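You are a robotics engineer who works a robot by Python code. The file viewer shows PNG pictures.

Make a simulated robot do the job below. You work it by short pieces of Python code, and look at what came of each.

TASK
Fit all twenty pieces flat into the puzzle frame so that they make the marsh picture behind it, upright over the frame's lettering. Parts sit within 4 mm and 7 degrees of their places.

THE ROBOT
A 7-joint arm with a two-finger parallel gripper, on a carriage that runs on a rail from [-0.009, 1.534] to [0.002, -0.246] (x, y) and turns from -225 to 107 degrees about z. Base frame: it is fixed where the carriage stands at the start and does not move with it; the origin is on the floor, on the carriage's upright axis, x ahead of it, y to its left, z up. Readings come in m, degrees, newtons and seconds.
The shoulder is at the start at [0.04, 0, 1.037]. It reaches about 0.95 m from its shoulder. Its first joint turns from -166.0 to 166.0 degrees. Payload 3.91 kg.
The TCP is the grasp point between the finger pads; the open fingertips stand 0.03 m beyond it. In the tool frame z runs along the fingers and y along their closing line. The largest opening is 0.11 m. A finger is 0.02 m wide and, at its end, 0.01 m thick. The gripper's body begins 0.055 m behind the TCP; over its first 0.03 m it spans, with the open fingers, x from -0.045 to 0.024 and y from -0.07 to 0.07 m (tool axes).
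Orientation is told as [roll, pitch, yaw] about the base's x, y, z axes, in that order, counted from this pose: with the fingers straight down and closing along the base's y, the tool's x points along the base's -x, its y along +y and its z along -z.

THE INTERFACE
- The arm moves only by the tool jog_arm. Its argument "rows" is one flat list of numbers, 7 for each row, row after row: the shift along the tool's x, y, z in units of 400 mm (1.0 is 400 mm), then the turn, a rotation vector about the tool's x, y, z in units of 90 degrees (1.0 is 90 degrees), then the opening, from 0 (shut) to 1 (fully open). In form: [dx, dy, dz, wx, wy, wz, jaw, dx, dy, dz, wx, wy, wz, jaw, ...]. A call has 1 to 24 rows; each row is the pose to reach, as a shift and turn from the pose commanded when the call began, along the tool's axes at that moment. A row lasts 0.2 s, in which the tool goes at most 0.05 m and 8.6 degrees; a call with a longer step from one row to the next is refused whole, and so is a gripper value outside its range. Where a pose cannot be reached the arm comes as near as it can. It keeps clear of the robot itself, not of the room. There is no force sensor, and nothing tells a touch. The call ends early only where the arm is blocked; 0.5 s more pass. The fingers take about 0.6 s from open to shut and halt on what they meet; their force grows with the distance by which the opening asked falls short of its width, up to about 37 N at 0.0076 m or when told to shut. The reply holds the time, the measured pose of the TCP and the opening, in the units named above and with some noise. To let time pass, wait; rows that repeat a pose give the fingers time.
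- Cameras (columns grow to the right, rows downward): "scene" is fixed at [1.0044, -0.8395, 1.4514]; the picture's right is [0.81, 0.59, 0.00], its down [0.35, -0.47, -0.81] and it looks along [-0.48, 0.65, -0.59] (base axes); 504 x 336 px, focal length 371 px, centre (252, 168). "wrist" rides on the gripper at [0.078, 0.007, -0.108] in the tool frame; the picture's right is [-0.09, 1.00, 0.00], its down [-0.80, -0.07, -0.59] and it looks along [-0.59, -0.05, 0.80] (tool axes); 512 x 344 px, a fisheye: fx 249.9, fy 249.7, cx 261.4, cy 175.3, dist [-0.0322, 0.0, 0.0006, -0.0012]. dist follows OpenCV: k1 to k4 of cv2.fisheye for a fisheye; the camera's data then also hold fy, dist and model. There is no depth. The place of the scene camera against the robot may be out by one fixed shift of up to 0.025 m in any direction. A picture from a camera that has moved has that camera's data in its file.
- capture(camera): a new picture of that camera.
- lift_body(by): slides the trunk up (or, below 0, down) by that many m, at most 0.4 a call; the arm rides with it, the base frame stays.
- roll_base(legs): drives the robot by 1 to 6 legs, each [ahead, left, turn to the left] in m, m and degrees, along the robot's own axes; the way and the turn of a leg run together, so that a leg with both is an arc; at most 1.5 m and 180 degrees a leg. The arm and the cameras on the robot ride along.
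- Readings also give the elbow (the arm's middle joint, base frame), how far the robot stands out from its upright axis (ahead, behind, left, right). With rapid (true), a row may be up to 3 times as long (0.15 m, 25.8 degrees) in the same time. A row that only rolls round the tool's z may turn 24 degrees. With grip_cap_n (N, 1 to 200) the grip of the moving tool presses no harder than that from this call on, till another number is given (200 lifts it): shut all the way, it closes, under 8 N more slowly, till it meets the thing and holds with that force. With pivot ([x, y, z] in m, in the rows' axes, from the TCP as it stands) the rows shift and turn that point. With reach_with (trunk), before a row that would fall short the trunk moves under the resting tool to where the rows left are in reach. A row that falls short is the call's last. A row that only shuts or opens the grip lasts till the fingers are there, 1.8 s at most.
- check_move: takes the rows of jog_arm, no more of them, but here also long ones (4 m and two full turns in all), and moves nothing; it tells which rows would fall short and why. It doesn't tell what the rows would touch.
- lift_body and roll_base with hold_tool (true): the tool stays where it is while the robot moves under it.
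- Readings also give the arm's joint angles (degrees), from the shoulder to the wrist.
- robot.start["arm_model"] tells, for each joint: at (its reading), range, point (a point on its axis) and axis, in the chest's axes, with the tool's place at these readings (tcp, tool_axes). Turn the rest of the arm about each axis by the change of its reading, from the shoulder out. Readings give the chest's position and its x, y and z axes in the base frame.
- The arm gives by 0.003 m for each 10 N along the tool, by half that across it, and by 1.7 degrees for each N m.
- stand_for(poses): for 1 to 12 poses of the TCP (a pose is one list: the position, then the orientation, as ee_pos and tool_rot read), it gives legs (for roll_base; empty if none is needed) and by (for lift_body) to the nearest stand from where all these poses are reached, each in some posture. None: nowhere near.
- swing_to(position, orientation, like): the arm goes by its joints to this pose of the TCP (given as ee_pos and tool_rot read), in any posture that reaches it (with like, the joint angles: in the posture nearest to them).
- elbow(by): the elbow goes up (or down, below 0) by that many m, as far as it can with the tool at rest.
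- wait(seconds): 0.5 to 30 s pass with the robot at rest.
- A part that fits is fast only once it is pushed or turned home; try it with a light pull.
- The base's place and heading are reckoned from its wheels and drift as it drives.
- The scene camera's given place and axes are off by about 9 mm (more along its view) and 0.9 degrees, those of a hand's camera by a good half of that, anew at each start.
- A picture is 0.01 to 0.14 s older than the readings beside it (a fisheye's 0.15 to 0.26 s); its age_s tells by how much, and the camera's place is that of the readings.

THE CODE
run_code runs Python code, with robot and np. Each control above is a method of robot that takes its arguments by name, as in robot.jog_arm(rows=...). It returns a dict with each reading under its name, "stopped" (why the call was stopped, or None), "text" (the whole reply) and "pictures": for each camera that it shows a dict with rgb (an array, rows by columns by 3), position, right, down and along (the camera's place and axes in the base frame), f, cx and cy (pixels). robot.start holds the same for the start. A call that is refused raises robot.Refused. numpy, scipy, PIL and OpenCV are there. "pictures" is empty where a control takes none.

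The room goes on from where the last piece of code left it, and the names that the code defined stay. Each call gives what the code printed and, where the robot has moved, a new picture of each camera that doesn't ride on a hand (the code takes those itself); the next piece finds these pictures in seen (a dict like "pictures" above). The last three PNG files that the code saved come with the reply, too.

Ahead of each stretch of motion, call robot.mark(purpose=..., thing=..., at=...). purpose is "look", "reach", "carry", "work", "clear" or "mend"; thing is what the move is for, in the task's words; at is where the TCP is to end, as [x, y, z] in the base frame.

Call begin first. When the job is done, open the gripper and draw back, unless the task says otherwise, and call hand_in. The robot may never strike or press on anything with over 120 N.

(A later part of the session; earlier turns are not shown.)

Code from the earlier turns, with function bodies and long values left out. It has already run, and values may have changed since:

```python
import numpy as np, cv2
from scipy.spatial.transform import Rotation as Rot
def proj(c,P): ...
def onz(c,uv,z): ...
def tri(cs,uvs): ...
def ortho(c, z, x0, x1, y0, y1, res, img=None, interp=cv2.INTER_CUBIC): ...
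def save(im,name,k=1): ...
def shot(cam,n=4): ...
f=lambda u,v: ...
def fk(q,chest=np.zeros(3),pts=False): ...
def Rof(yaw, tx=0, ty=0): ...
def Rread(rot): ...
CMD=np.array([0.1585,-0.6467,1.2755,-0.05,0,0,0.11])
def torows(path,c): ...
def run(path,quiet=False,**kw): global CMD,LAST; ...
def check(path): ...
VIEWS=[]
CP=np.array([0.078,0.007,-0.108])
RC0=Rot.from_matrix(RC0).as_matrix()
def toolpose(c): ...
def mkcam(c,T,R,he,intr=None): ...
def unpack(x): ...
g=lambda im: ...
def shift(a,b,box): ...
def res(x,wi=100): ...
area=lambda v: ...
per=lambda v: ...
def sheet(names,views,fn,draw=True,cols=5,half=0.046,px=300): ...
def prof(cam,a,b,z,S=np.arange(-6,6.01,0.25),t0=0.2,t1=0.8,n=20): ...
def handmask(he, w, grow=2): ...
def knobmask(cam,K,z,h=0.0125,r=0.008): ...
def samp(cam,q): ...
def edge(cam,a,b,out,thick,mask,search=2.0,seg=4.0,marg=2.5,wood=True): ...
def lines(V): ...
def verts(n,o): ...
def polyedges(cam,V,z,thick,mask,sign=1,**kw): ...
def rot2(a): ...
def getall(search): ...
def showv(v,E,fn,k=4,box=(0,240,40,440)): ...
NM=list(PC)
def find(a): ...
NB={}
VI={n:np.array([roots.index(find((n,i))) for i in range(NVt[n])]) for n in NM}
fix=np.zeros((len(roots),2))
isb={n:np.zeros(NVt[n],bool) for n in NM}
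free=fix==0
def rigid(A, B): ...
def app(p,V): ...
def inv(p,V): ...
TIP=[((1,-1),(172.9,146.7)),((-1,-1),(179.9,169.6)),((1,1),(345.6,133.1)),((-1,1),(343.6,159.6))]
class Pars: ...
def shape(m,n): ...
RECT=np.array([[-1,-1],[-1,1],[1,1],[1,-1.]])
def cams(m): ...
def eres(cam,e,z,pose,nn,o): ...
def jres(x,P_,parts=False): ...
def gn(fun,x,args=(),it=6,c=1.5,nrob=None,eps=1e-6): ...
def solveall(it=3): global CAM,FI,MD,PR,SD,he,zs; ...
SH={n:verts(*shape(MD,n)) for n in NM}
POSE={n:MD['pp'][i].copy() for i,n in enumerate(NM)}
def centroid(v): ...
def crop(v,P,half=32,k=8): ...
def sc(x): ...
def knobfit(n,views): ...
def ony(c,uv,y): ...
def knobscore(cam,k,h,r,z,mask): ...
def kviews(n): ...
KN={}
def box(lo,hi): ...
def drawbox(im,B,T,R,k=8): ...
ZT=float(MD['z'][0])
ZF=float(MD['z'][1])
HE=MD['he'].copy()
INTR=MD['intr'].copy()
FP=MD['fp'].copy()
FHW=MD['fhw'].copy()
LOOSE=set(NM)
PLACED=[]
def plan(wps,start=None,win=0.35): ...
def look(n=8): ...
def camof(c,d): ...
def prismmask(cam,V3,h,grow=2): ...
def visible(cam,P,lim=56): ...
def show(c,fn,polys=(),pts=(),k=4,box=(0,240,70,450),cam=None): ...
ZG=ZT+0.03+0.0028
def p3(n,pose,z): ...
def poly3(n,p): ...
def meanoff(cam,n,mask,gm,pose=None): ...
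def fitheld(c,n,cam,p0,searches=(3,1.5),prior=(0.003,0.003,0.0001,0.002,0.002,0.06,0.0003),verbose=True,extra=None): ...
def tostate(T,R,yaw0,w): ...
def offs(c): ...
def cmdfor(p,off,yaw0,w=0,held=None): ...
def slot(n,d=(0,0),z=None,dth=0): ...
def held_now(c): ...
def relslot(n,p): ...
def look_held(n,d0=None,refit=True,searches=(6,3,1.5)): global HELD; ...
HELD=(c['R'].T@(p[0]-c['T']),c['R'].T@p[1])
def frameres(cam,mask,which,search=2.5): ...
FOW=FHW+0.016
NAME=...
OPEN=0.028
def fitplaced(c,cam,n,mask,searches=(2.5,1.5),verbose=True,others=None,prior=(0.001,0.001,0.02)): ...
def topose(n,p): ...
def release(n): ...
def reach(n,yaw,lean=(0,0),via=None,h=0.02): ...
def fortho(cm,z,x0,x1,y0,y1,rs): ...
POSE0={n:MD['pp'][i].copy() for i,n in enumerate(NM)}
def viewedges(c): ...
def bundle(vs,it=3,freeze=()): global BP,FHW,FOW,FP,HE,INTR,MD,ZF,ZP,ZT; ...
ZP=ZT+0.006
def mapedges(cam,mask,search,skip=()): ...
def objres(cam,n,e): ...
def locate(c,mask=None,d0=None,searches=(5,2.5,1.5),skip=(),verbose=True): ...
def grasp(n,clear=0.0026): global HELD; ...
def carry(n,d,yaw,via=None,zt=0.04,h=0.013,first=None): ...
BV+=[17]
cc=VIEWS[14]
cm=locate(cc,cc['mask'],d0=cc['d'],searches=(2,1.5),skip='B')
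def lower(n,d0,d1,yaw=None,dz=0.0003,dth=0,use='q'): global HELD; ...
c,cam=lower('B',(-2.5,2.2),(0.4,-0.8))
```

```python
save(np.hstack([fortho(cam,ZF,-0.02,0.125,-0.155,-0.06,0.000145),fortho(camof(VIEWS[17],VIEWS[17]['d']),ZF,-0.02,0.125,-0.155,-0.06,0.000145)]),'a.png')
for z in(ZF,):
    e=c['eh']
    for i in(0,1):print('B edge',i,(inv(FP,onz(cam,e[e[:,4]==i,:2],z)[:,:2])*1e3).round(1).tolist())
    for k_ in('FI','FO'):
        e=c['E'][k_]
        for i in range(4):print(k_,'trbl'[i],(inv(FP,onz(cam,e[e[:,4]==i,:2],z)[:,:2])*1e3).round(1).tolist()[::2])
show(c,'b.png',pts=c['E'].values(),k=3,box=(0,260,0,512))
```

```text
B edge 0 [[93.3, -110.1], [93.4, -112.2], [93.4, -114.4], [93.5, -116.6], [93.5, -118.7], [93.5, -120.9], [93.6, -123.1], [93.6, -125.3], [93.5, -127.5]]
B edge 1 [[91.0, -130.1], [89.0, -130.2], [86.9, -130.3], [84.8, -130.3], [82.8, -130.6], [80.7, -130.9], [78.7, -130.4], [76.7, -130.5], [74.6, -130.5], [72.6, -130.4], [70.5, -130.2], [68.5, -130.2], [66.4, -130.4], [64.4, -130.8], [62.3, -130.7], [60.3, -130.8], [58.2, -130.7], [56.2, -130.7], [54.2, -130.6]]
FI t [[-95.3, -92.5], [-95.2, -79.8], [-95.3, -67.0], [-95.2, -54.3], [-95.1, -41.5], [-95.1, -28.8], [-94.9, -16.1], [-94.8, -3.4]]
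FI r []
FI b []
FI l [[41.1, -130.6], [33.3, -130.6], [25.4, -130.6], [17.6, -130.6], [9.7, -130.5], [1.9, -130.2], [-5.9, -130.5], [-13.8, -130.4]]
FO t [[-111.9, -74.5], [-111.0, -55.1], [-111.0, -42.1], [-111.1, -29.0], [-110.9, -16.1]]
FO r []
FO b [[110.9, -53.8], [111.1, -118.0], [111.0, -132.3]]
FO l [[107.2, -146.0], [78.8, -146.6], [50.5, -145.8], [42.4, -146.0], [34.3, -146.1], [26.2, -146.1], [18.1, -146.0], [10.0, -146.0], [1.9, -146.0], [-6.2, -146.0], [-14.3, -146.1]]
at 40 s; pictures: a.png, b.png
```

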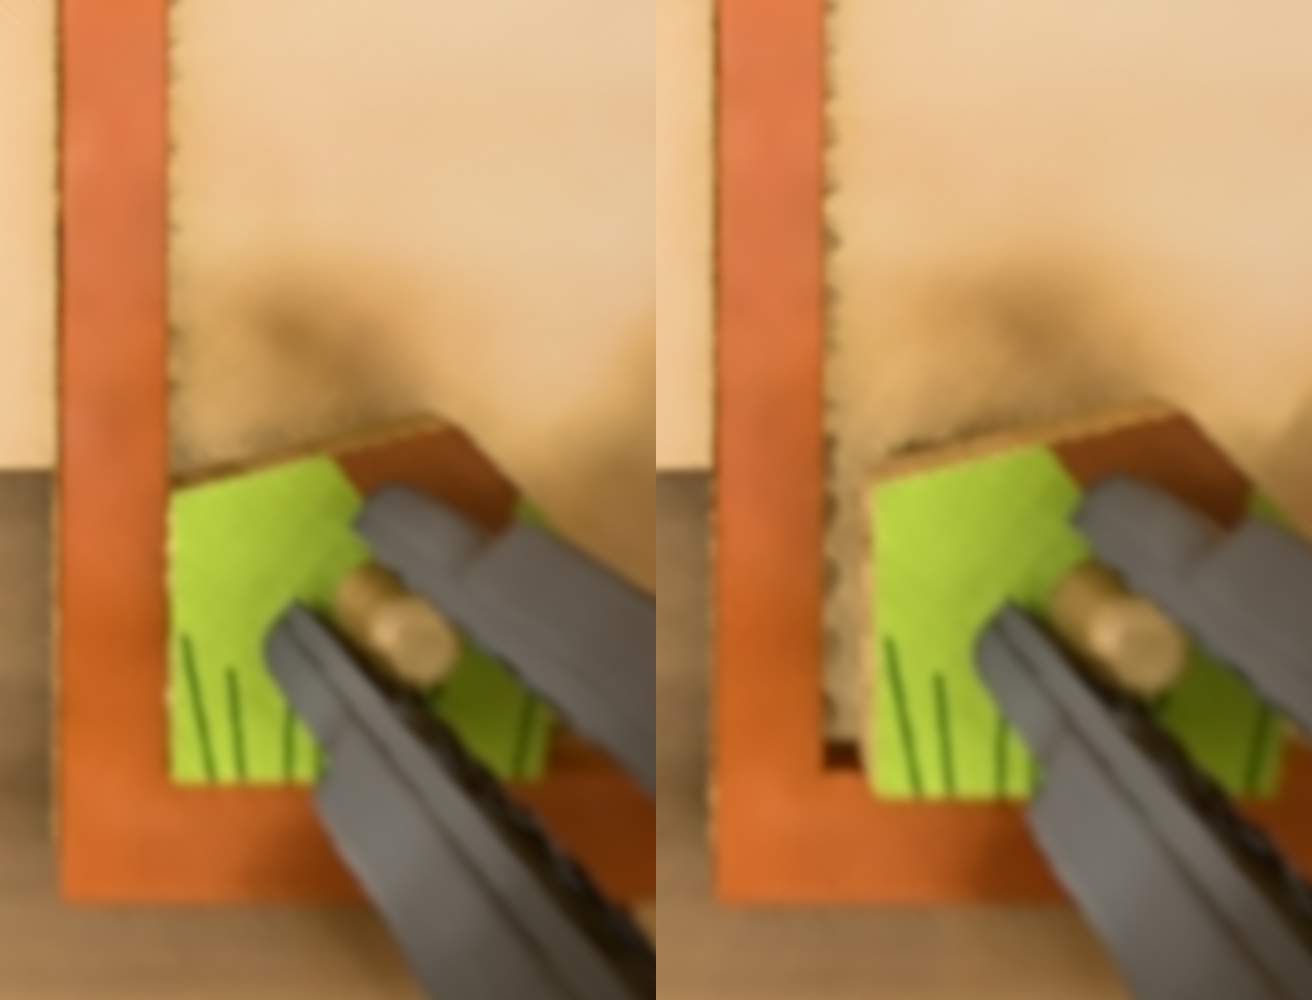

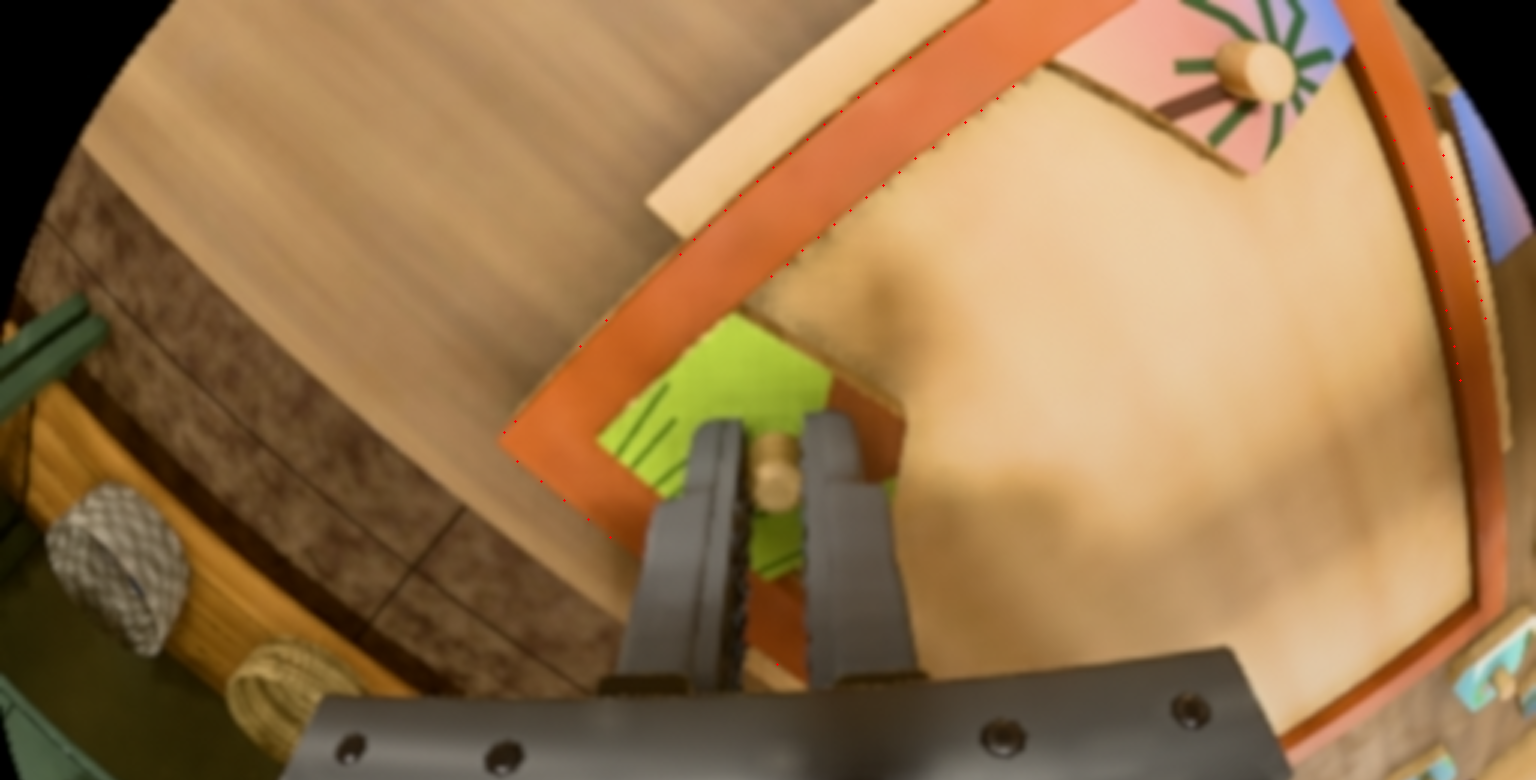

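```python
import re
FOB=0.0036
def frect(key,fhw=None,fow=None,fob=None):
    if key=='FI': return RECT*(FHW if fhw is None else fhw)
    V=RECT*(FOW if fow is None else fow);V[2:,0]+=FOB if fob is None else fob;return V
def frameedges(cam,mask,m2,search,lim=55):
    E={}
    for key,sg,mk in(('FI',-1,m2),('FO',1,mask)):
        V=frect(key);e=polyedges(cam,app(FP,V),ZF,0.008,mk,sign=sg,search=search,wood=False,seg=6)
        e=e[visible(cam,onz(cam,e[:,:2],ZF),lim)]
        if len(e)>3:
            P=onz(cam,e[:,:2],ZF)[:,:2];nn=lines(V)[0][e[:,4].astype(int)]@rot2(FP[2]).T
            wall=sg*np.sum((cam['position'][:2]-P)*nn,1)>-0.002
            e[wall,2]=np.hypot(e[wall,2],0.3);E[key]=np.c_[e,wall]
    return E
def placedmask(cam,mask,pl):
    m2=mask.copy()
    for n in pl: m2|=prismmask(cam,np.c_[app(POSE[n],SH[n]),np.full(len(SH[n]),ZP)],0.008,1)
    return m2
def looseedges(cam,mask,search,names,poses,lim):
    E={}
    for n in names:
        if not visible(cam,np.r_[app(poses[n],KN[n]),ZT],lim):continue
        e=polyedges(cam,app(poses[n],SH[n]),ZT,0.0083,mask|knobmask(cam,app(poses[n],KN[n]),ZT),search=search)
        if n=='J': e=e[e[:,4]!=4]
        if len(e)>3:E[n]=e
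    return E
def mapedges(cam,mask,search,skip=()):
    return {**looseedges(cam,mask,search,[n for n in LOOSE if n not in skip],POSE,55),**frameedges(cam,mask,placedmask(cam,mask,PLACED),search)}
def viewedges(c):
    cam=camof(c,c['d']);return {**looseedges(cam,c['mask'],1.5,c['loose'],POSE0,53),**frameedges(cam,c['mask'],placedmask(cam,c['mask'],c['placed']),2.5,56)}
def objres(cam,n,e):
    if n in('FI','FO'): return eres(cam,e,ZF,FP,*lines(frect(n)))+e[:,5]*MD['wb'][0]*(1 if n=='FI' else -1)
    return eres(cam,e,ZT,POSE[n],*lines(SH[n]))
def bundle(vs,it=3,freeze=()):
    global HE,INTR,ZT,ZF,FP,FHW,FOW,FOB,MD,ZP,BP
    P_=Pars(he=HE,intr=INTR,tip=MD['tip'],z=[ZT,ZF],g=MD['g'],hw=MD['hw'],fhw=FHW,fow=FOW,fob=[FOB],fp=FP,wb=MD.get('wb',[0.]),lv=MD['lv'],pp=[POSE0[n] for n in NM],dv=[VIEWS[v]['d'] for v in vs])
    x=P_.vec();IX={k:v.astype(int) for k,v in P_.un(np.arange(len(x))).items()};lvi=-np.ones(fix.shape,int);lvi[free]=IX['lv']
    blocks=[]
    for j,v in enumerate(vs):
        c=VIEWS[v];c['EB']=viewedges(c)
        for n,e in c['EB'].items():
            idx=list(IX['he'])+list(IX['intr'])+list(IX['dv'][j])
            if n in('FI','FO'): idx+=[IX['z'][1]]+list(IX['fp'])+list(IX['fhw' if n=='FI' else 'fow'])+list(IX['wb'])+list(IX['fob'])
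            else: idx+=[IX['z'][0]]+list(IX['pp'][NM.index(n)])+list(IX['hw'])+list(IX['g'])+[i for i in lvi[VI[n]].ravel() if i>=0]
            blocks.append((j,c,n,e,np.array(idx)))
    def bres(x,j,c,n,e):
        m=P_.un(x);d=m['dv'][j];cam=mkcam(None,c['T0']+d[:3],Rot.from_rotvec(d[3:]).as_matrix()@c['R0'],m['he'],m['intr'])
        if n in('FI','FO'): z,pose=m['z'][1],m['fp'];nn,o=lines(frect(n,m['fhw'],m['fow'],m['fob'][0]))
        else: z,pose=m['z'][0],m['pp'][NM.index(n)];nn,o=shape(m,n)
        r=eres(cam,e,z,pose,nn,o)
        if n in('FI','FO'): r=r+e[:,5]*m['wb'][0]*(1 if n=='FI' else -1)
        return r/(e[:,2]*1.3)
    def pri(x):
        m=P_.un(x);tc=mkcam(None,np.zeros(3),np.eye(3),m['he'],m['intr'])
        return np.concatenate([((proj(tc,np.array([[a*m['tip'][0],b*0.05525,0.03] for (a,b),_ in TIP]))-np.array([u for _,u in TIP]))/0.6).ravel(),m['he'][:3]/0.005,m['he'][3:]/0.01,(m['dv'][:,:3]/0.002).ravel(),(m['dv'][:,3:]/0.003).ravel(),m['intr']/np.array([0.003,1,1,0.003]),(m['tip']-0.01)/0.001,m['wb']/0.5])
    I=np.eye(len(x))*1e-6
    for _ in range(it):
        Js=[]
        for j,c,n,e,idx in blocks:
            r=bres(x,j,c,n,e);Js.append((idx,r,np.stack([(bres(x+I[i],j,c,n,e)-r)/1e-6 for i in idx],1)))
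        rp=pri(x);Jp=np.stack([(pri(x+I[i])-rp)/1e-6 for i in range(len(x))],1);dx=np.zeros(len(x))
        for _ in range(8):
            N=Jp.T@Jp+1e-6*np.eye(len(x));b=Jp.T@rp
            for k_ in freeze: N[IX[k_].ravel(),IX[k_].ravel()]+=1e14
            for idx,r,J in Js:
                w=1/(1+(r+J@dx[idx])**2/4.5);N[np.ix_(idx,idx)]+=J.T@(J*w[:,None]);b[idx]+=J.T@(w*r)
            dx=-np.linalg.solve(N,b)
        x=x+dx
    m=P_.un(x);sd=P_.un(np.sqrt(np.diag(np.linalg.inv(N))))
    for k in('he','intr','z','g','hw','fhw','fow','fob','fp','wb'):print(k,m[k].round(5),sd[k].round(5))
    print('med',np.median(np.abs(np.concatenate([bres(x,*b[:4]) for b in blocks]))))
    rel={n:np.r_[inv(FP,POSE[n][:2]),POSE[n][2]-FP[2]] for n in PLACED}
    MD=m;HE,INTR,FP,FHW,FOW,FOB=m['he'],m['intr'],m['fp'],m['fhw'],m['fow'],m['fob'][0];ZP+=m['z'][0]-ZT;ZT,ZF=map(float,m['z'])
    for i,n in enumerate(NM):
        SH[n]=verts(*shape(m,n));POSE0[n]=m['pp'][i].copy()
        if n in LOOSE:POSE[n]=POSE0[n].copy()
    for n in PLACED:POSE[n]=np.r_[app(FP,rel[n][:2]),rel[n][2]+FP[2]]
    for j,v in enumerate(vs):
        c=VIEWS[v];c['d']=m['dv'][j].copy();c['T']=c['T0']+c['d'][:3];c['R']=Rot.from_rotvec(c['d'][3:]).as_matrix()@c['R0']
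def framerep(c,search=3.5):
    cam=camof(c,c['d']);E=frameedges(cam,c['mask'],placedmask(cam,c['mask'],c['placed']),search,58);out=[]
    for key,e in E.items():
        P=onz(cam,e[:,:2],ZF)[:,:2];nn,o=lines(frect(key));i=e[:,4].astype(int);d=np.sum(inv(FP,P)*nn[i],1)-o[i]
        tn=np.sum((cam['position'][:2]-P)*(nn[i]@rot2(FP[2]).T),1)/(cam['position'][2]-ZF)
        out+=[f"{key}{'trbl'[k]} n{(i==k).sum()} {np.median(d[i==k])*1e3:+.2f} t{np.median(tn[i==k]):+.1f}" for k in range(4) if (i==k).sum()>2]
    print(c['id'],(c['d'][:3]*1e3).round(1),np.degrees(c['d'][3:]).round(2),' | '.join(out))
for v in(17,18):
    cc=VIEWS[v];locate(cc,cc['mask'],d0=cc['d'],searches=(4,3,2))
bundle(BV,2);bundle(BV,1)
for v in (1,2,3,4,5,7,8,9,11,17):framerep(VIEWS[v])
cam=locate(c,c['mask'],d0=c['d'],searches=(2,1.5));framerep(c);fitplaced(c,cam,'K',c['mask']);print(relslot('B',held_now(c)))
```

```text
view 17 {'FI': (42, 0.1), 'FO': (54, 0.12)} d [0.4 3.  0.3] [-0.01  0.08  0.13] sd [0.26 0.1  0.19] true-cmd [0.98 0.61 0.06]
view 18 {'FI': (33, 0.13), 'FO': (39, 0.14)} d [ 0.8  1.5 -1.2] [-0.03  0.06  0.09] sd [0.26 0.1  0.2 ] true-cmd [ 0.1   1.35 -1.5 ]
he [ 0.00368  0.00255  0.00285  0.00362 -0.00269  0.00079] [0.00038 0.00032 0.00053 0.00134 0.00121 0.0023 ]
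intr [ 0.0038   0.21725 -0.07224 -0.00211] [0.00123 0.30573 0.27019 0.00067]
z [0.85606 0.86156] [0.00091 0.00091]
g [0.0001] [0.00013]
hw [0.09488 0.13005] [0.00057 0.00075]
fhw [0.09519 0.13013] [0.00029 0.00036]
fow [0.11093 0.14615] [0.00033 0.00039]
fob [0.00437] [0.00038]
fp [ 0.68152 -0.22042  0.00727] [0.00073 0.00065 0.00221]
wb [-0.11415] [0.09908]
med 0.2894668327927601
he [ 0.00369  0.00254  0.00285  0.00369 -0.00271  0.00088] [0.00038 0.00032 0.00053 0.00134 0.00122 0.0023 ]
intr [ 0.0038   0.17978 -0.08222 -0.00215] [0.00123 0.30599 0.27118 0.00067]
z [0.85606 0.86155] [0.00091 0.00091]
g [0.00011] [0.00013]
hw [0.09492 0.13009] [0.00057 0.00075]
fhw [0.09522 0.13011] [0.00029 0.00036]
fow [0.11095 0.14616] [0.00032 0.00039]
fob [0.00459] [0.00033]
fp [ 0.68153 -0.22043  0.00722] [0.00073 0.00065 0.00221]
wb [-0.08801] [0.10006]
med 0.2918474244319761
1 [-0.7 -3.1  1.3] [0.1  0.12 0.06] FIt n4 +0.14 t+0.2 | FIl n10 +0.17 t+0.8 | FOt n5 -0.10 t+0.2 | FOb n4 +0.22 t-1.2 | FOl n11 -0.47 t+0.7
2 [ 2.2 -2.4 -0.7] [-0.03  0.07 -0.01] FIt n18 +0.09 t+0.3 | FIb n14 +0.30 t-1.2 | FIl n22 +0.13 t+0.3 | FOt n20 -0.09 t+0.3 | FOb n4 -0.57 t-1.3 | FOl n20 -0.31 t+0.2
3 [ 0.3 -1.8  0. ] [-0.17  0.01 -0.12] FIt n36 +0.02 t+0.4 | FIr n6 -0.17 t-1.0 | FIb n27 +0.41 t-1.3 | FIl n21 -1.01 t-0.2 | FOt n38 -0.18 t+0.3 | FOl n12 +0.06 t-0.2
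4 [-0.3 -1.  -1.2] [ 0.03  0.11 -0.01] FIt n23 +0.03 t+0.4 | FIr n16 +0.41 t-0.6 | FIb n17 -0.03 t-1.3 | FOt n24 -0.13 t+0.3 | FOr n17 +0.13 t-0.6
5 [-1.5 -2.2 -1. ] [-0.1   0.12 -0.06] FIt n4 +0.03 t+0.3 | FIr n24 -0.10 t-0.1 | FIb n5 -0.04 t-1.2 | FOt n5 +0.01 t+0.2 | FOr n25 +0.22 t-0.1 | FOb n6 -0.08 t-1.3
7 [-0.2  2.2 -1.4] [-0.    0.27 -0.1 ] FIt n14 +0.33 t-0.1 | FIr n20 +0.01 t+0.6 | FIb n8 +0.20 t-0.8 | FOt n13 -0.16 t-0.2 | FOr n23 -0.24 t+0.5
8 [0.3 1.3 1.8] [-0.02 -0.13 -0.09] FIt n22 +0.02 t+1.0 | FOt n30 -0.09 t+0.9
9 [-0.4  1.5  0.1] [-0.05 -0.15  0.01] FOt n12 -0.21 t+1.1
11 [0.4 3.  0.4] [ 0.    0.21 -0.04] FIt n28 -0.04 t+0.2 | FIb n4 +0.62 t-1.4 | FOt n24 -0.08 t+0.1 | FOl n9 +0.06 t-0.6
17 [-0.1  3.   0.5] [ 0.02 -0.18  0.17] FIt n24 -0.14 t-0.7 | FIl n18 -0.04 t+0.2 | FOt n22 +0.34 t-0.8 | FOb n6 -0.02 t-0.7 | FOl n30 -0.02 t+0.1
view 18 {'FI': (33, 0.16), 'FO': (47, 0.21)} d [ 0.8  1.5 -1.2] [-0.06  0.04  0.15] sd [0.26 0.09 0.2 ] true-cmd [ 0.07  1.39 -1.52]
18 [ 0.8  1.5 -1.2] [-0.06  0.04  0.15] FIt n20 -0.13 t-0.8 | FIl n17 +0.03 t+0.2 | FOt n15 +0.76 t-0.9 | FOb n6 +0.00 t-0.7 | FOl n30 -0.07 t+0.1
  placed K [ 2 11 18  5] off [-0.04 -0.56 -0.16] was [-1.21 -1.22  0.16] sd [0.34 0.14 0.15] med 0.31
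[ 1.02 -0.22  1.45 -0.45  0.03 -0.03]
at 40 s; pictures: none, as the robot has not moved
```

```python
FHW=np.array([0.095,0.13]);FOW=FHW+0.016;FOB=0.004;MD['hw']=FHW.copy();MD['wb']=np.array([0.]);BV+=[18]
bundle(BV,2,freeze=('fhw','fow','fob','hw'))
for v in (1,2,3,4,5,7,8,9,11,17,18):framerep(VIEWS[v])
cam=camof(c,c['d']);fitplaced(c,cam,'K',c['mask']);c['p']=held_now(c);c.pop('q');print(relslot('B',c['p']))
cc=VIEWS[14];LOOSE.add('B');cm=locate(cc,cc['mask'],d0=cc['d'],searches=(2,1.5),skip='B');LOOSE.discard('B');fitplaced(cc,cm,'K',cc['mask'])
c,cam=release('B');fitplaced(c,cam,'K',c['mask']);show(c,'a.png',pts=[*c['E'].values(),*c['ep'].values()],k=3,box=(0,260,0,512))
```

```text
he [ 0.00364  0.00257  0.00285  0.00356 -0.003    0.0009 ] [0.00038 0.00031 0.00052 0.00134 0.00118 0.00225]
intr [ 0.0038   0.25003  0.04032 -0.00184] [0.00118 0.30157 0.25584 0.00065]
z [0.85633 0.86175] [0.00074 0.00074]
g [0.00014] [2.e-05]
hw [0.095 0.13 ] [0. 0.]
fhw [0.095 0.13 ] [0. 0.]
fow [0.111 0.146] [0. 0.]
fob [0.004] [0.]
fp [ 0.68138 -0.22066  0.00688] [0.00057 0.00061 0.00215]
wb [-0.22164] [0.02967]
med 0.30498915614817895
1 [-0.8 -3.   1.3] [0.11 0.12 0.04] FIt n4 +0.22 t+0.2 | FIl n10 +0.09 t+0.8 | FOt n5 -0.29 t+0.2 | FOb n4 +0.77 t-1.2 | FOl n11 -0.52 t+0.7
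2 [ 2.2 -2.4 -0.6] [-0.02  0.08 -0.03] FIt n18 +0.14 t+0.3 | FIb n14 +0.48 t-1.2 | FIl n22 +0.09 t+0.3 | FOt n20 -0.30 t+0.3 | FOb n9 +0.58 t-1.3 | FOl n20 -0.30 t+0.2
3 [ 0.3 -1.9  0.1] [-0.15 -0.01 -0.13] FIt n36 +0.06 t+0.4 | FIr n6 -0.03 t-1.0 | FIb n27 +0.74 t-1.3 | FIl n21 -1.04 t-0.2 | FOt n38 -0.40 t+0.3 | FOl n12 +0.03 t-0.2
4 [-0.2 -1.1 -1.1] [ 0.    0.09 -0.02] FIt n23 +0.05 t+0.4 | FIr n16 +0.47 t-0.6 | FIb n17 +0.27 t-1.3 | FOt n24 -0.36 t+0.3 | FOr n17 +0.22 t-0.6
5 [-1.4 -2.5 -0.9] [-0.1   0.14 -0.06] FIt n4 +0.11 t+0.3 | FIr n24 -0.08 t-0.1 | FIb n5 +0.03 t-1.2 | FOt n5 -0.17 t+0.2 | FOr n25 +0.28 t-0.1 | FOb n6 +0.25 t-1.3
7 [-0.2  1.8 -1.3] [-0.03  0.3  -0.14] FIt n14 +0.55 t-0.1 | FIr n20 -0.07 t+0.6 | FIb n8 +0.25 t-0.8 | FOt n13 -0.24 t-0.2 | FOr n23 -0.26 t+0.5
8 [0.4 1.1 2. ] [-0.02 -0.13 -0.09] FIt n22 +0.06 t+1.0 | FOt n30 -0.34 t+0.9
9 [-0.2  1.3  0.3] [-0.05 -0.13 -0.  ] FOt n12 -0.41 t+1.1
11 [0.4 2.8 0.8] [ 0.06  0.2  -0.05] FIt n28 -0.01 t+0.2 | FIb n4 +1.14 t-1.4 | FOt n24 -0.28 t+0.1 | FOl n9 +0.11 t-0.6
17 [-0.5  2.9  0.4] [ 0.05 -0.1   0.16] FIt n24 +0.10 t-0.7 | FIl n18 -0.06 t+0.2 | FOt n22 +0.31 t-0.8 | FOb n7 -0.03 t-0.7 | FOl n30 -0.04 t+0.1
18 [-0.   1.4 -1.1] [ 0.01 -0.14  0.17] FIt n20 +0.05 t-0.8 | FIl n17 -0.04 t+0.2 | FOt n15 +0.68 t-0.9 | FOb n5 +0.03 t-0.7 | FOl n30 -0.09 t+0.1
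  placed K [ 2 11 17  5] off [-0.21 -0.75  0.08] was [-1.21 -1.22  0.16] sd [0.33 0.14 0.15] med 0.35
[ 0.5  -0.01  1.27 -0.38 -0.15 -0.  ]
view 14 {'H': (50, 0.09), 'F': (14, 0.1), 'J': (6, 0.5), 'E': (31, 0.14), 'FI': (29, 0.18), 'FO': (36, 0.34)} d [-0.   1.6  0. ] [ 0.14  0.28 -0.12] sd [0.05 0.06 0.13] true-cmd [0.63 0.23 0.68]
  placed K [13 12  2 13] off [-1.11 -1.15 -0.01] was [-1.21 -1.22  0.16] sd [0.25 0.13 0.11] med 0.33
view 19 {'FI': (35, 0.1), 'FO': (41, 0.17)} d [ 0.3  1.2 -0.3] [-0.02  0.07  0.15] sd [0.26 0.09 0.2 ] true-cmd [ 0.42 -0.13 -1.24]
  placed B [ 8 17 14  2  4] off [ 0.58 -0.34 -0.04] was [ 0.5  -0.01 -0.  ] sd [0.32 0.21 0.16] med 0.32
  placed K [ 2 11 18  5] off [-0.19 -0.69  0.03] was [-1.21 -1.22  0.16] sd [0.35 0.14 0.15] med 0.25
at 41 s; pictures: scene, a.png
```

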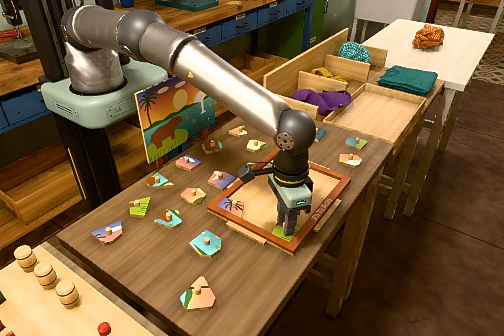

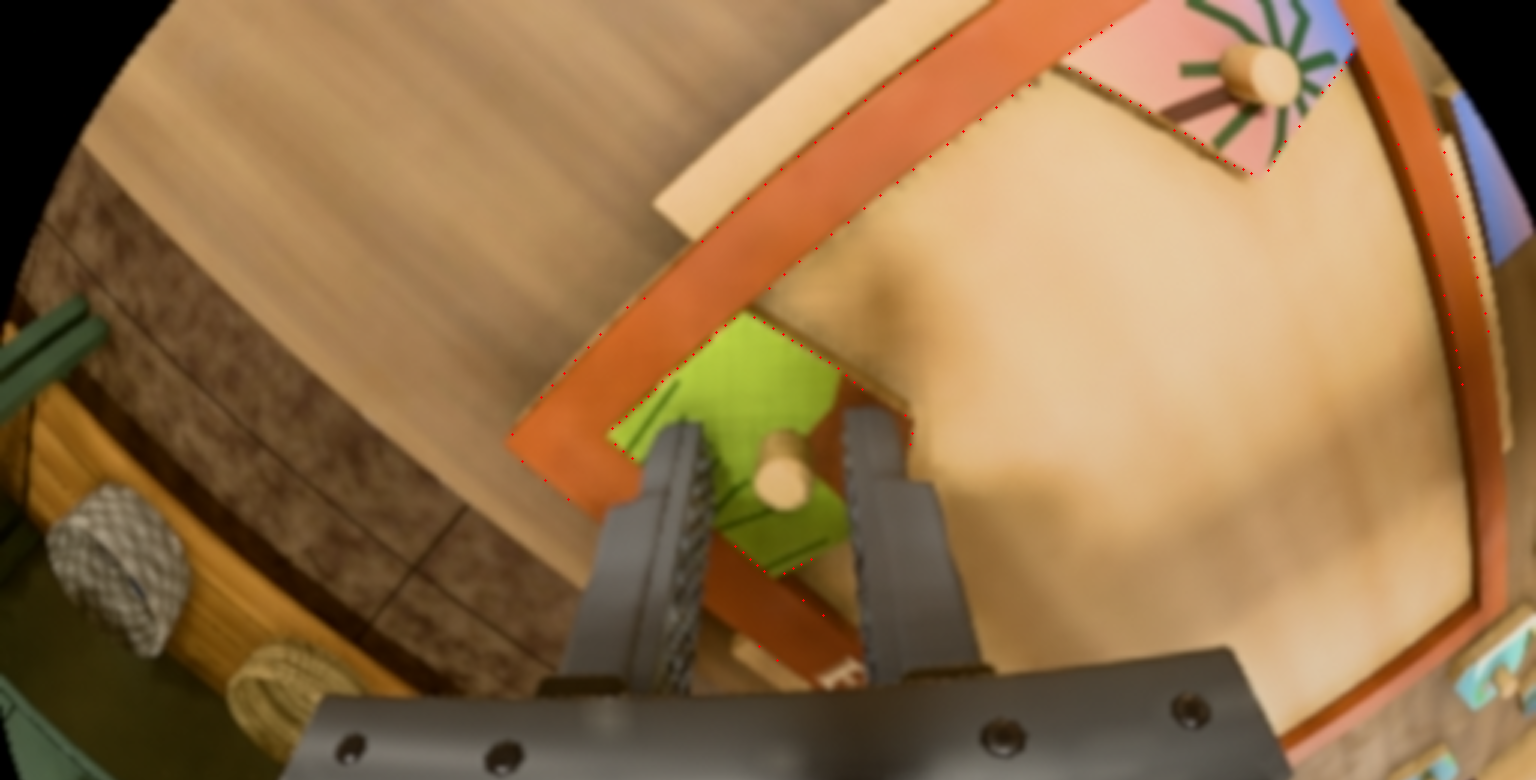

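```python
POSE['K']=topose('K',slot('K',(-0.0006,-0.0007)))
def surf(lo,hi,st=0.008):
    g_=[np.linspace(a,b,max(2,int(np.ceil((b-a)/st))+1)) for a,b in zip(lo,hi)];P=np.stack(np.meshgrid(*g_,indexing='ij'),-1).reshape(-1,3)
    return P[((P==lo)|(P==hi)).any(1)]
cb=surf(np.array([-.017,-.017,-.03]),np.array([.017,.017,0.002]))@RC0.T+CP+HE[:3]
a=np.linspace(0,2*np.pi,24,endpoint=False)
HANDP=np.vstack([surf(np.array([-.024,-.07,-.10]),np.array([.024,.07,-.055])),surf(np.array([-.046,-.028,-.11]),np.array([0,.028,-.055])),cb,surf(np.array([.04,0,-.15]),np.array([.10,.018,-.115])),
   *[np.c_[r_*np.cos(a),r_*np.sin(a),np.full(24,z_)] for z_,r_ in((-.105,.043),(-.13,.043),(-.16,.042),(-.19,.05),(-.21,.052),(-.24,.04))],surf(np.array([-.01,-.03,-.055]),np.array([.01,.03,0.0]))])
OBST=[(np.array([0.352,-0.354,0.85]),np.array([0.367,-0.090,1.082])),(np.array([0.335,0.19,0.8]),np.array([0.36,0.8,0.94])),(np.array([0.335,0.19,0.8]),np.array([0.8,0.8,0.89])),(np.array([0.3,-1.2,0.8]),np.array([0.9,-0.66,0.92]))]
def clearance(s):
    P=HANDP@Rof(*s[3:6]).T+s[:3];return min(np.linalg.norm(np.maximum(np.maximum(lo-P,P-hi),0),axis=1).min() for lo,hi in OBST)
def leanvec(yaw,lam): return (-lam*np.sin(np.radians(yaw)),lam*np.cos(np.radians(yaw)))
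def grasppose(k3,yaw,lam):
    ln=leanvec(yaw,lam);R=Rof(yaw,*ln)
    if lam==0:T=k3+[0,0,0.0026]-R@[0,0,0.03]
    else:
        u=np.array([np.cos(np.radians(yaw)),np.sin(np.radians(yaw)),0]);T=k3+u*0.005+[0,0,0.0018]-R@[-0.0096,0,0.03]
    return np.r_[T,yaw,*ln,OPEN]
for n,opts in dict(G=[(30,30),(25,28),(20,30),(35,30),(30,26)],I=[(0,30),(0,28),(-10,30)],L=[(-20,30),(0,30),(-10,30)],N=[(90,0),(70,0),(100,0)],T=[(0,0),(60,0),(90,0)],D=[(0,0),(20,0)]).items():
    print(n,[(o,round(clearance(grasppose(np.r_[app(POSE[n],KN[n]),ZT],*o)),4)) for o in opts])
gp=grasppose(np.r_[app(POSE['G'],KN['G']),ZT],30,30);print(gp)
def heldfor(n,s): 
    p=p3(n,POSE[n],ZT);R=Rof(*s[3:6]);return R.T@(p[0]-s[:3]),R.T@p[1]
pl=cmdfor(slot('G'),(np.zeros(3),np.eye(3)),-140,held=heldfor('G',gp));print(pl)
hi=lambda s,h=0.04:s+[0,0,h,0,0,0,0]
path=plan([(hi(CMD),0.12),(hi(gp),0.22),(gp,0.1),(hi(gp),0.1),(hi(pl),0.2),(pl,0.1)]);print(min(clearance(s) for s in path));check(path)
```

```text
G [((30, 30), np.float64(0.0047)), ((25, 28), np.float64(0.0)), ((20, 30), np.float64(0.0074)), ((35, 30), np.float64(0.0047)), ((30, 26), np.float64(0.003))]
I [((0, 30), np.float64(0.0137)), ((0, 28), np.float64(0.007)), ((-10, 30), np.float64(0.0133))]
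L [((-20, 30), np.float64(0.0156)), ((0, 30), np.float64(0.0154)), ((-10, 30), np.float64(0.0151))]
N [((90, 0), np.float64(0.0197)), ((70, 0), np.float64(0.0)), ((100, 0), np.float64(0.0079))]
T [((0, 0), np.float64(0.0444)), ((60, 0), np.float64(0.0303)), ((90, 0), np.float64(0.0517))]
D [((0, 0), np.float64(0.0537)), ((20, 0), np.float64(0.0478))]
[ 4.18321130e-01 -3.60502369e-01  8.88910193e-01  3.00000000e+01
 -1.50000000e+01  2.59807621e+01  2.80000000e-02]
[   0.69098487   -0.33549921    0.89491019 -139.94520976   19.30559583
  -22.96288243    0.        ]
0.004650815110121442
would fall short: row 21, 22, 23, 24 (row 21: joint 7 at its end (1 is at the shoulder); short by 0.001 m and 21.0 degrees; another posture of the arm reaches the last pose; with reach_with the robot looks for a place from which the rows are in reach)
at 41 s; pictures: scene
```

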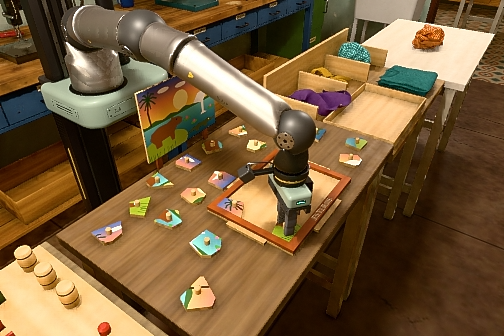

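```python
def grasppose(k3,yaw,lam):
    ln=leanvec(yaw,lam);R=Rof(yaw,*ln)
    if lam==0:T=k3+[0,0,0.0026]-R@[0,0,0.03]
    else:
        sg=np.sign(lam);u=np.array([np.cos(np.radians(yaw)),np.sin(np.radians(yaw)),0])*sg;T=k3+u*np.interp(abs(lam),[0,15,30],[0.0096,0.008,0.0055])+[0,0,0.0018]-R@[-0.0096*sg,0,0.03]
    return np.r_[T,yaw,*ln,OPEN]
for n,ys,ls in(('G',range(90,181,10),(0,-8,-12,-16,-20)),('I',range(150,211,10),(-10,-14,-18)),('I',range(-30,31,10),(30,33,36)),('L',range(150,211,10),(-10,-14,-18)),('L',range(-40,31,10),(30,33,36)),('N',range(70,111,5),(0,))):
    print(n,list(ys))
    for l in ls:print('  ',l,[round(clearance(grasppose(np.r_[app(POSE[n],KN[n]),ZT],y,l))*1e3) for y in ys])
```

```text
G [90, 100, 110, 120, 130, 140, 150, 160, 170, 180]
   0 [0, 0, 0, 0, 0, 0, 0, 0, 0, 0]
   -8 [0, 7, 3, 0, 4, 6, 8, 9, 8, 7]
   -12 [5, 9, 5, 3, 8, 11, 14, 15, 14, 13]
   -16 [11, 10, 7, 9, 14, 18, 20, 21, 21, 19]
   -20 [13, 11, 12, 15, 20, 24, 26, 27, 27, 25]
I [150, 160, 170, 180, 190, 200, 210]
   -10 [0, 2, 6, 10, 6, 2, 0]
   -14 [3, 8, 12, 16, 12, 8, 3]
   -18 [8, 14, 18, 22, 18, 14, 8]
I [-30, -20, -10, 0, 10, 20, 30]
   30 [16, 14, 14, 14, 12, 8, 5]
   33 [24, 24, 24, 24, 22, 18, 14]
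   36 [31, 33, 34, 34, 32, 27, 23]
L [150, 160, 170, 180, 190, 200, 210]
   -10 [0, 4, 8, 12, 8, 4, 0]
   -14 [5, 10, 14, 18, 14, 10, 5]
   -18 [10, 16, 20, 24, 20, 16, 10]
L [-40, -30, -20, -10, 0, 10, 20, 30]
   30 [13, 17, 16, 16, 16, 14, 10, 7]
   33 [16, 26, 25, 25, 26, 24, 19, 16]
   36 [20, 33, 35, 35, 36, 34, 29, 25]
N [70, 75, 80, 85, 90, 95, 100, 105, 110]
   0 [0, 2, 11, 21, 20, 14, 8, 2, 2]
at 41 s; pictures: none, as the robot has not moved
```

```python
def safe(path,m=0.009):
    cl=min(clearance(s) for s in path);idx=np.unique(np.linspace(0,len(path)-1,min(24,len(path))).round().astype(int))
    r=robot.check_move(rows=torows(path[idx],CMD))
    if 'every row' not in r['text'] or cl<m: print('clearance',cl,r['text']);raise RuntimeError('not safe')
    return path
def predict(n,yaw,lam):
    gp=grasppose(np.r_[app(POSE[n],KN[n]),ZT],yaw,lam);dl=(np.degrees(FP[2]-POSE[n][2])+180)%360-180
    return gp,cmdfor(slot(n),(np.zeros(3),np.eye(3)),yaw+dl,held=heldfor(n,gp))
def reach(n,yaw,lam=0,via=None,h=0.02,turn=None):
    global GR
    gp,pl=predict(n,yaw,lam)
    if turn is not None:pl[3]+=360*np.round((yaw+turn-pl[3])/360)
    GR=(n,yaw,lam,pl[3]);g_=hi(gp,h)-[0.001,0.001,0.001,0,0,0,0];up=hi(CMD,0.035);ov=hi(g_,0.018)
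    safe(plan([(up,0.12),*(via or []),(ov,0.22),(gp,0.1),(hi(gp),0.1),(hi(pl),0.2),(pl,0.1)],win=0.2),0)
    path=safe(plan([(up,0.12),*(via or []),(ov,0.22),(g_,0.08)],win=0.25))
    robot.mark(purpose='reach',thing=NAME[n],at=gp[:3].tolist());run(path)
    c=look();cam=locate(c,searches=(8,4,2,1.5));return c,cam
def grasp():
    global HELD
    n,yaw,lam,_=GR;c=VIEWS[-1];cam=camof(c,c['d']);p=fitheld(c,n,cam,p3(n,POSE[n],ZT),searches=(2.5,1.5))
    a_=grasppose(p[0],yaw,lam);a_[:3]-=offs(c)[0]
    run(plan([(hi(a_,0.009),0.06),(a_,0.04)],win=0.15),quiet=True)
    robot.mark(purpose='carry',thing=NAME[n],at=[*app(FP,KN[n]).tolist(),ZG+0.006])
    a_[6]=0;r=run([a_],grip_cap_n=15)
    LOOSE.discard(n);d0=c['d'];c=look();cam=locate(c,d0=d0,searches=(4,2,1.5))
    R_=c['R'];t=p[0].copy();yax=R_[:,1];t+=yax*((c['T']+R_@[0,0,0.03]-t)@yax)
    p=fitheld(c,n,cam,(t,p[1]),searches=(3,2,1.5));HELD=(c['R'].T@(p[0]-c['T']),c['R'].T@p[1]);c['p']=p;print(' held at',(HELD[0]*1e3).round(2).tolist())
    show(c,'g.png',pts=[c['eh']],k=4,box=(60,230,150,370))
    assert 0.009<r['grip_width']<0.014
    return c,cam
c,cam=reach('G',150,-16,turn=-170);show(c,'a.png',pts=c['E'].values())
```

```text
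t 44.8 cmd [0.4132, -0.3708, 0.9086, 150.0, 8.0, 13.8564, 0.028] err mm [ 0.4 -1.8  1. ] deg [-0.3   0.06 -0.02] grip 0.0279 q [63.6, 54.5, 54.7, 116.9, -48.6, 56.1, -128.8] elbow [0.2131, -0.5147, 1.3394] chest z 1.138
view 20 {'H': (46, 0.12), 'D': (44, 0.3), 'G': (38, 0.12), 'J': (29, 0.28)} d [ 0.9  0.7 -0.1] [-0.07  0.03  0.  ] sd [0.08 0.06 0.09] true-cmd [1.98 0.06 1.06]
at 45 s; pictures: scene, a.png
```

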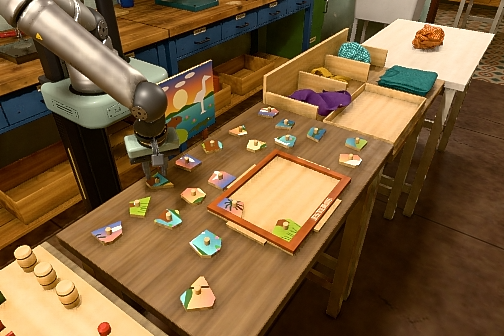

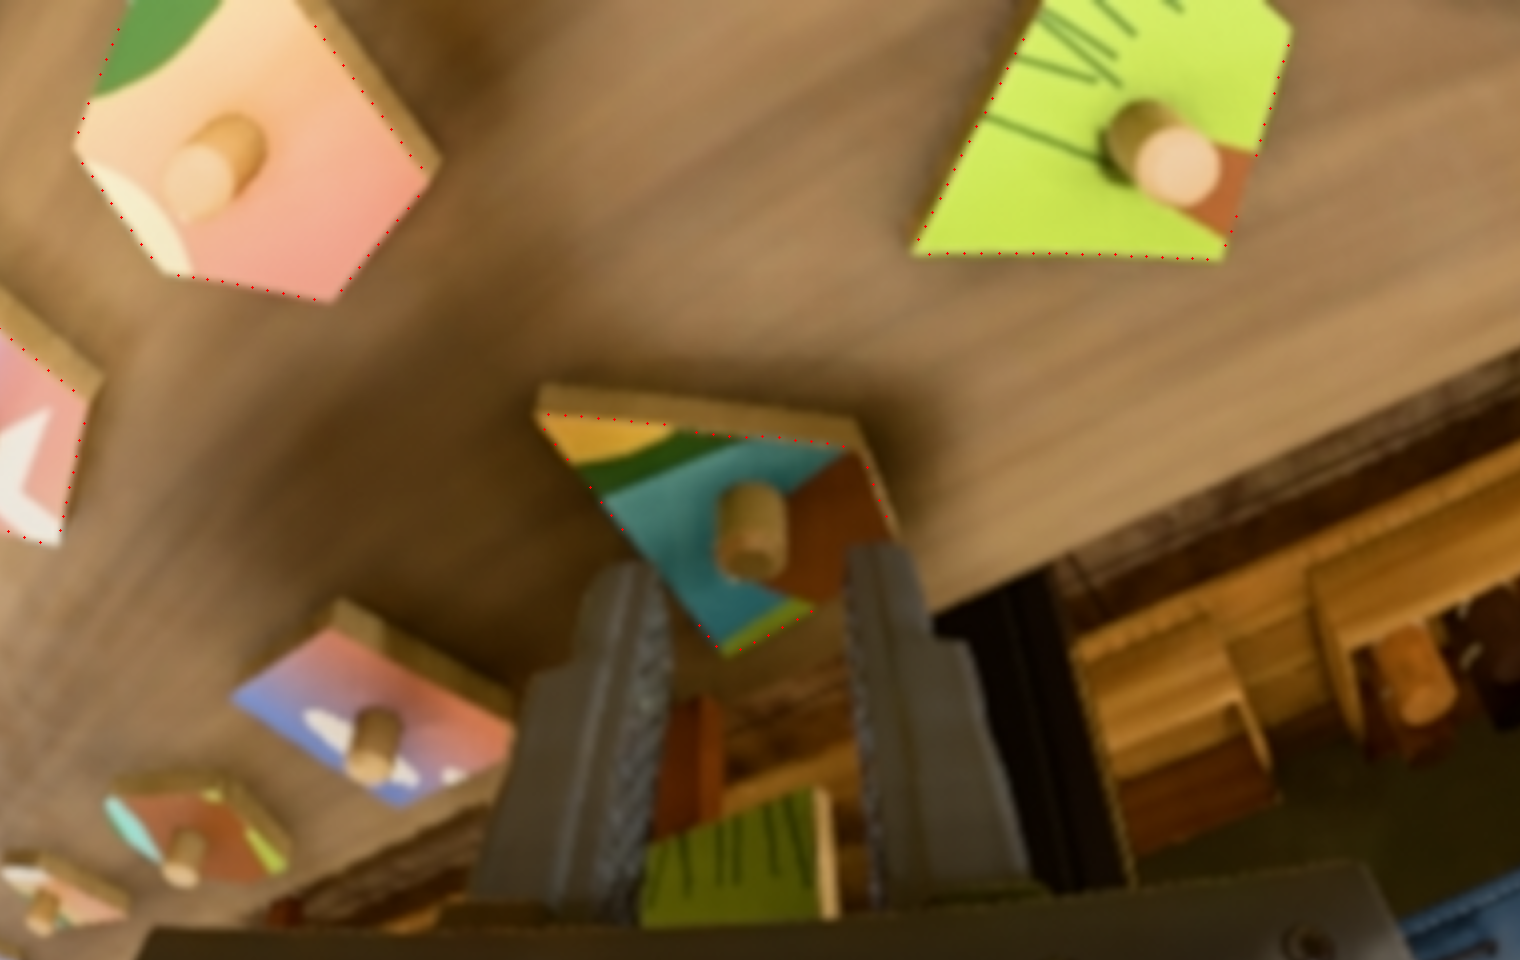

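```python
def placededges(cam,mask,search,names,poses,pl):
    E={};m=mask|knobmask(cam,[app(poses[a],KN[a]) for a in pl],ZP) if len(pl) else mask
    for n in names:
        if not visible(cam,np.r_[app(poses[n],KN[n]),ZP],54):continue
        V=app(poses[n],SH[n]);N_=lines(V)[0];L=[]
        for i in range(len(V)):
            if NB[n,i][0] in pl:continue
            r=edge(cam,np.r_[V[i],ZP],np.r_[V[(i+1)%len(V)],ZP],np.r_[N_[i],0],0.001 if isb[n][i] else 0.0083,m,search=search,seg=4.)
            if isb[n][i]:r[:,2]=np.hypot(r[:,2],0.3)
            L.append(np.c_[r,np.full(len(r),i)])
        if L and sum(map(len,L))>3:E[n]=np.vstack(L)
    return E
def locate2(c,mask=None,d0=None,searches=(6,3,2,1.5),update=True,sig=0.0004,verbose=True):
    mask=handmask(HE,c['w']) if mask is None else mask;d=np.zeros(6) if d0 is None else d0.copy();pl=list(PLACED);dp={n:np.zeros(3) for n in pl};lo=np.zeros(2)
    def pz(n,x): 
        k=app(POSE[n],KN[n])+x[:2];th=POSE[n][2]+x[2];return np.r_[k-rot2(th)@KN[n],th]
    for search in searches:
        cam=camof(c,d);E=mapedges(cam,mask,search);EP=placededges(cam,mask,search,pl,{n:pz(n,dp[n]) for n in pl},pl);ns=list(EP)
        for k_ in('FI','FO'):
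            if k_ in E:E[k_][:,2]=np.hypot(E[k_][:,2],0.2)
        nr=sum(map(len,E.values()))+sum(map(len,EP.values()));LN={n:lines(SH[n]) for n in NM}
        def rr(x):
            cam=camof(c,x[:6]);o=[]
            for n,e in E.items(): o.append((objres(cam,n,e) if len(n)==2 else eres(cam,e,ZT,POSE[n]+[*x[6:8],0],*LN[n]))/(e[:,2]*1.3))
            for j,n in enumerate(ns): o.append(eres(cam,EP[n],ZP,pz(n,x[8+3*j:11+3*j]),*LN[n])/(EP[n][:,2]*1.3))
            return np.concatenate(o+[x[:3]/0.002,(x[3:6]-np.radians([-0.03,0.08,0]))/0.002,x[6:8]/0.0005,(x[8:].reshape(-1,3)/[sig,sig,sig/0.04]).ravel()])
        x,cov=gn(rr,np.concatenate([d,lo]+[dp[n] for n in ns]),it=2,nrob=nr);d,lo=x[:6],x[6:8]
        for j,n in enumerate(ns):dp[n]=x[8+3*j:11+3*j]
    c['d']=d;c['E']=E;c['EP']=EP;c['T']=c['T0']+d[:3];c['R']=Rot.from_rotvec(d[3:]).as_matrix()@c['R0'];c['mask']=mask;cam=camof(c,d)
    if verbose:
        print('view',c['id'],{k:len(v) for k,v in E.items()},'med',np.median(np.abs(rr(x)[:nr])).round(2),'d',(d[:3]*1e3).round(1),np.degrees(d[3:]).round(2),'loose',(lo*1e3).round(2),'sd',(np.sqrt(np.diag(cov))[:3]*1e3).round(2),'true-cmd',((c['T']-c['cmd'][:3])*1e3).round(2))
        print('  placed',' '.join(f"{n}({len(EP[n])}){relslot(n,p3(n,pz(n,dp[n]),ZP))[[0,1,5]].round(1).tolist()}" for n in ns))
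    if update:
        for n in ns:POSE[n]=pz(n,dp[n])
    return cam
def gaps(n,pose,pl=None):
    # visual gaps (mm) to walls and laid pieces; the play adds about 0.45 mm a side
    V=app(pose,SH[n]);L=inv(FP,V);o={}
    for s_,g_ in zip('tblr',(L[:,0].min()+FHW[0],FHW[0]-L[:,0].max(),L[:,1].min()+FHW[1],FHW[1]-L[:,1].max())):
        if g_<0.006:o[s_]=g_*1e3
    for a in (PLACED if pl is None else pl):
        if a==n:continue
        U=app(POSE[a],SH[a]);n1,o1=lines(V);n2,o2=lines(U);g_=max(((U@n1.T).min(0)-o1).max(),((V@n2.T).min(0)-o2).max())
        if g_<0.006:o[a]=g_*1e3
    return o
def phys(o): return min([v+(0.35 if k in'tblr' else 0.7) for k,v in o.items()]+[9])
def entry(n,tg,rmax=3.5,want=2.6):
    best=None
    for r_ in np.arange(0,rmax+.01,0.25):
        for a in np.arange(0,360,10) if r_ else [0]:
            d=np.array(tg)+r_*np.array([np.cos(np.radians(a)),np.sin(np.radians(a))]);s_=min(phys(gaps(n,topose(n,slot(n,d*1e-3)))),want)-0.02*r_
            if best is None or s_>best[0]:best=(s_,d)
    print(' entry',best[1].round(2),{k:round(v,2) for k,v in gaps(n,topose(n,slot(n,best[1]*1e-3))).items()},'| target',tg,{k:round(v,2) for k,v in gaps(n,topose(n,slot(n,np.array(tg)*1e-3))).items()})
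    return best[1]
def look_held(n,d0=None,searches=(8,4,2,1.5)):
    c=look();cam=camof(c,np.zeros(6));m=handmask(HE,c['w'])|prismmask(cam,poly3(n,(c['T0']+c['R0']@HELD[0],c['R0']@HELD[1])),0.008,2)
    cam=locate2(c,m,d0=d0,searches=searches);p=held_now(c)
    q=fitheld(c,n,cam,p,prior=(0.001,0.001,0.0002,0.004,0.004,0.02,0.0002),verbose=False);c['q']=q;c['p']=p
    print(' by grip',relslot(n,p),'by sight',relslot(n,q),'gaps',{k:round(v,2) for k,v in gaps(n,topose(n,q)).items()})
    return c,cam
def carry(d,via=None,h=0.0135,upd=(0,0)):
    n=GR[0];c=VIEWS[-1];g_=cmdfor(slot(n,np.array(d)*1e-3,ZP+h),(offs(c)[0]*0.5+[0.0003,0.0003,0],offs(c)[1]),GR[3])
    up=hi(CMD,0.046);up[:2]+=upd;ov=hi(g_,0.040-h)
    run(safe(plan([(up,0.12),*(via or []),(ov,0.22),(g_,0.08)],win=0.25)))
    c,cam=look_held(n);show(c,'a.png',pts=[*c['E'].values(),*c['EP'].values(),c['eh']],k=3,box=(0,250,20,500));return c,cam
def release():
    n=GR[0];c0=VIEWS[-1];robot.mark(purpose='clear',thing=NAME[n],at=(CMD[:3]+[0,0,0.03]).tolist())
    s_=CMD.copy();s_[6]=OPEN;run([s_],quiet=True)
    POSE[n]=topose(n,c0['q']);PLACED.append(n)
    c=look();cam=locate2(c,d0=c0['d'],searches=(4,2,1.5));print('  gaps',{k:round(v,2) for k,v in gaps(n,POSE[n]).items()})
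    return c,cam
def zoom(c,fn='z.png',half=0.06,rs=0.00014,ctr=None):
    cam=camof(c,c['d']);k=KN[GR[0]] if ctr is None else ctr;save((np.clip(fortho(cam,ZP,k[0]-half,k[0]+half,k[1]-half,k[1]+half,rs),0,255)/255)**0.8*255,fn)
TG=(0.1,-0.4);EN=entry('G',TG)
c,cam=grasp();c,cam=carry(EN,upd=(0.012,-0.006))
```

```text
entry [-2.15  2.28] {'l': np.float64(2.42), 'B': np.float64(2.34)} | target (0.1, -0.4) {'l': np.float64(-0.26), 'B': np.float64(0.75)}
 piece G [ 6  8 16 25] dx mm [0.03 0.17 0.  ] [-0.    0.01 -0.08] inset 0.03 sd [0.13 0.07 0.1 ] 0.15 med 0.21
t 47.1 cmd [0.4122, -0.3697, 0.8886, 150.0, 8.0, 13.8564, 0.0] err mm [ 1.  -1.2  1.7] deg [0.05 0.09 0.2 ] grip 0.0107 q [62.6, 56.4, 52.7, 116.6, -50.3, 54.3, -128.3] elbow [0.2206, -0.5162, 1.3276] chest z 1.1385
view 21 {'H': (52, 0.2), 'D': (55, 0.21)} d [ 1.3  1.  -0.7] [-0.26  0.45  0.1 ] sd [0.07 0.06 0.12] true-cmd [ 2.91 -0.88  1.6 ]
 piece G [ 8  3 11 25] dx mm [-1.    0.48  0.01] [-0.04  0.   -1.33] inset -0.23 sd [0.14 0.08 0.1 ] 0.2 med 0.54
 held at [0.61, 0.08, 35.05]
t 50.4 cmd [0.556, -0.3493, 0.9349, 65.4762, 1.6727, -1.1282, 0.0] err mm [ 0.9 -1.7  1.2] deg [ 0.25 -0.19  0.02] grip 0.0107 q [39.7, 46.4, 36.1, 102.2, -35.7, 42.5, -51.0] elbow [0.2843, -0.4123, 1.3773] chest z 1.1369
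t 53.5 cmd [0.6871, -0.323, 0.9088, -18.6315, -4.6234, -16.0391, 0.0] err mm [ 1.1 -3.6 -0. ] deg [-0.09  0.22  0.1 ] grip 0.0107 q [12.8, 52.1, 9.2, 85.5, -20.9, 27.8, 27.4] elbow [0.3585, -0.3041, 1.3433] chest z 1.137
view 22 {'F': 36, 'FO': 28} med 0.25 d [-0.3  2.6 -0.1] [ 0.13  0.11 -0.07] loose [0.52 0.43] sd [0.25 0.13 0.17] true-cmd [ 0.34 -0.12 -0.91]
  placed K(56)[-0.8, -0.3, -0.2] B(14)[0.9, -0.4, -0.3]
 by grip [-3.49  2.43 11.8   0.23 -0.14 -0.14] by sight [-3.86  2.38 11.83  0.47 -0.14 -0.18] gaps {'l': np.float64(2.41), 'K': np.float64(5.2), 'B': np.float64(4.24)}
at 53 s; pictures: scene, g.png, a.png
```

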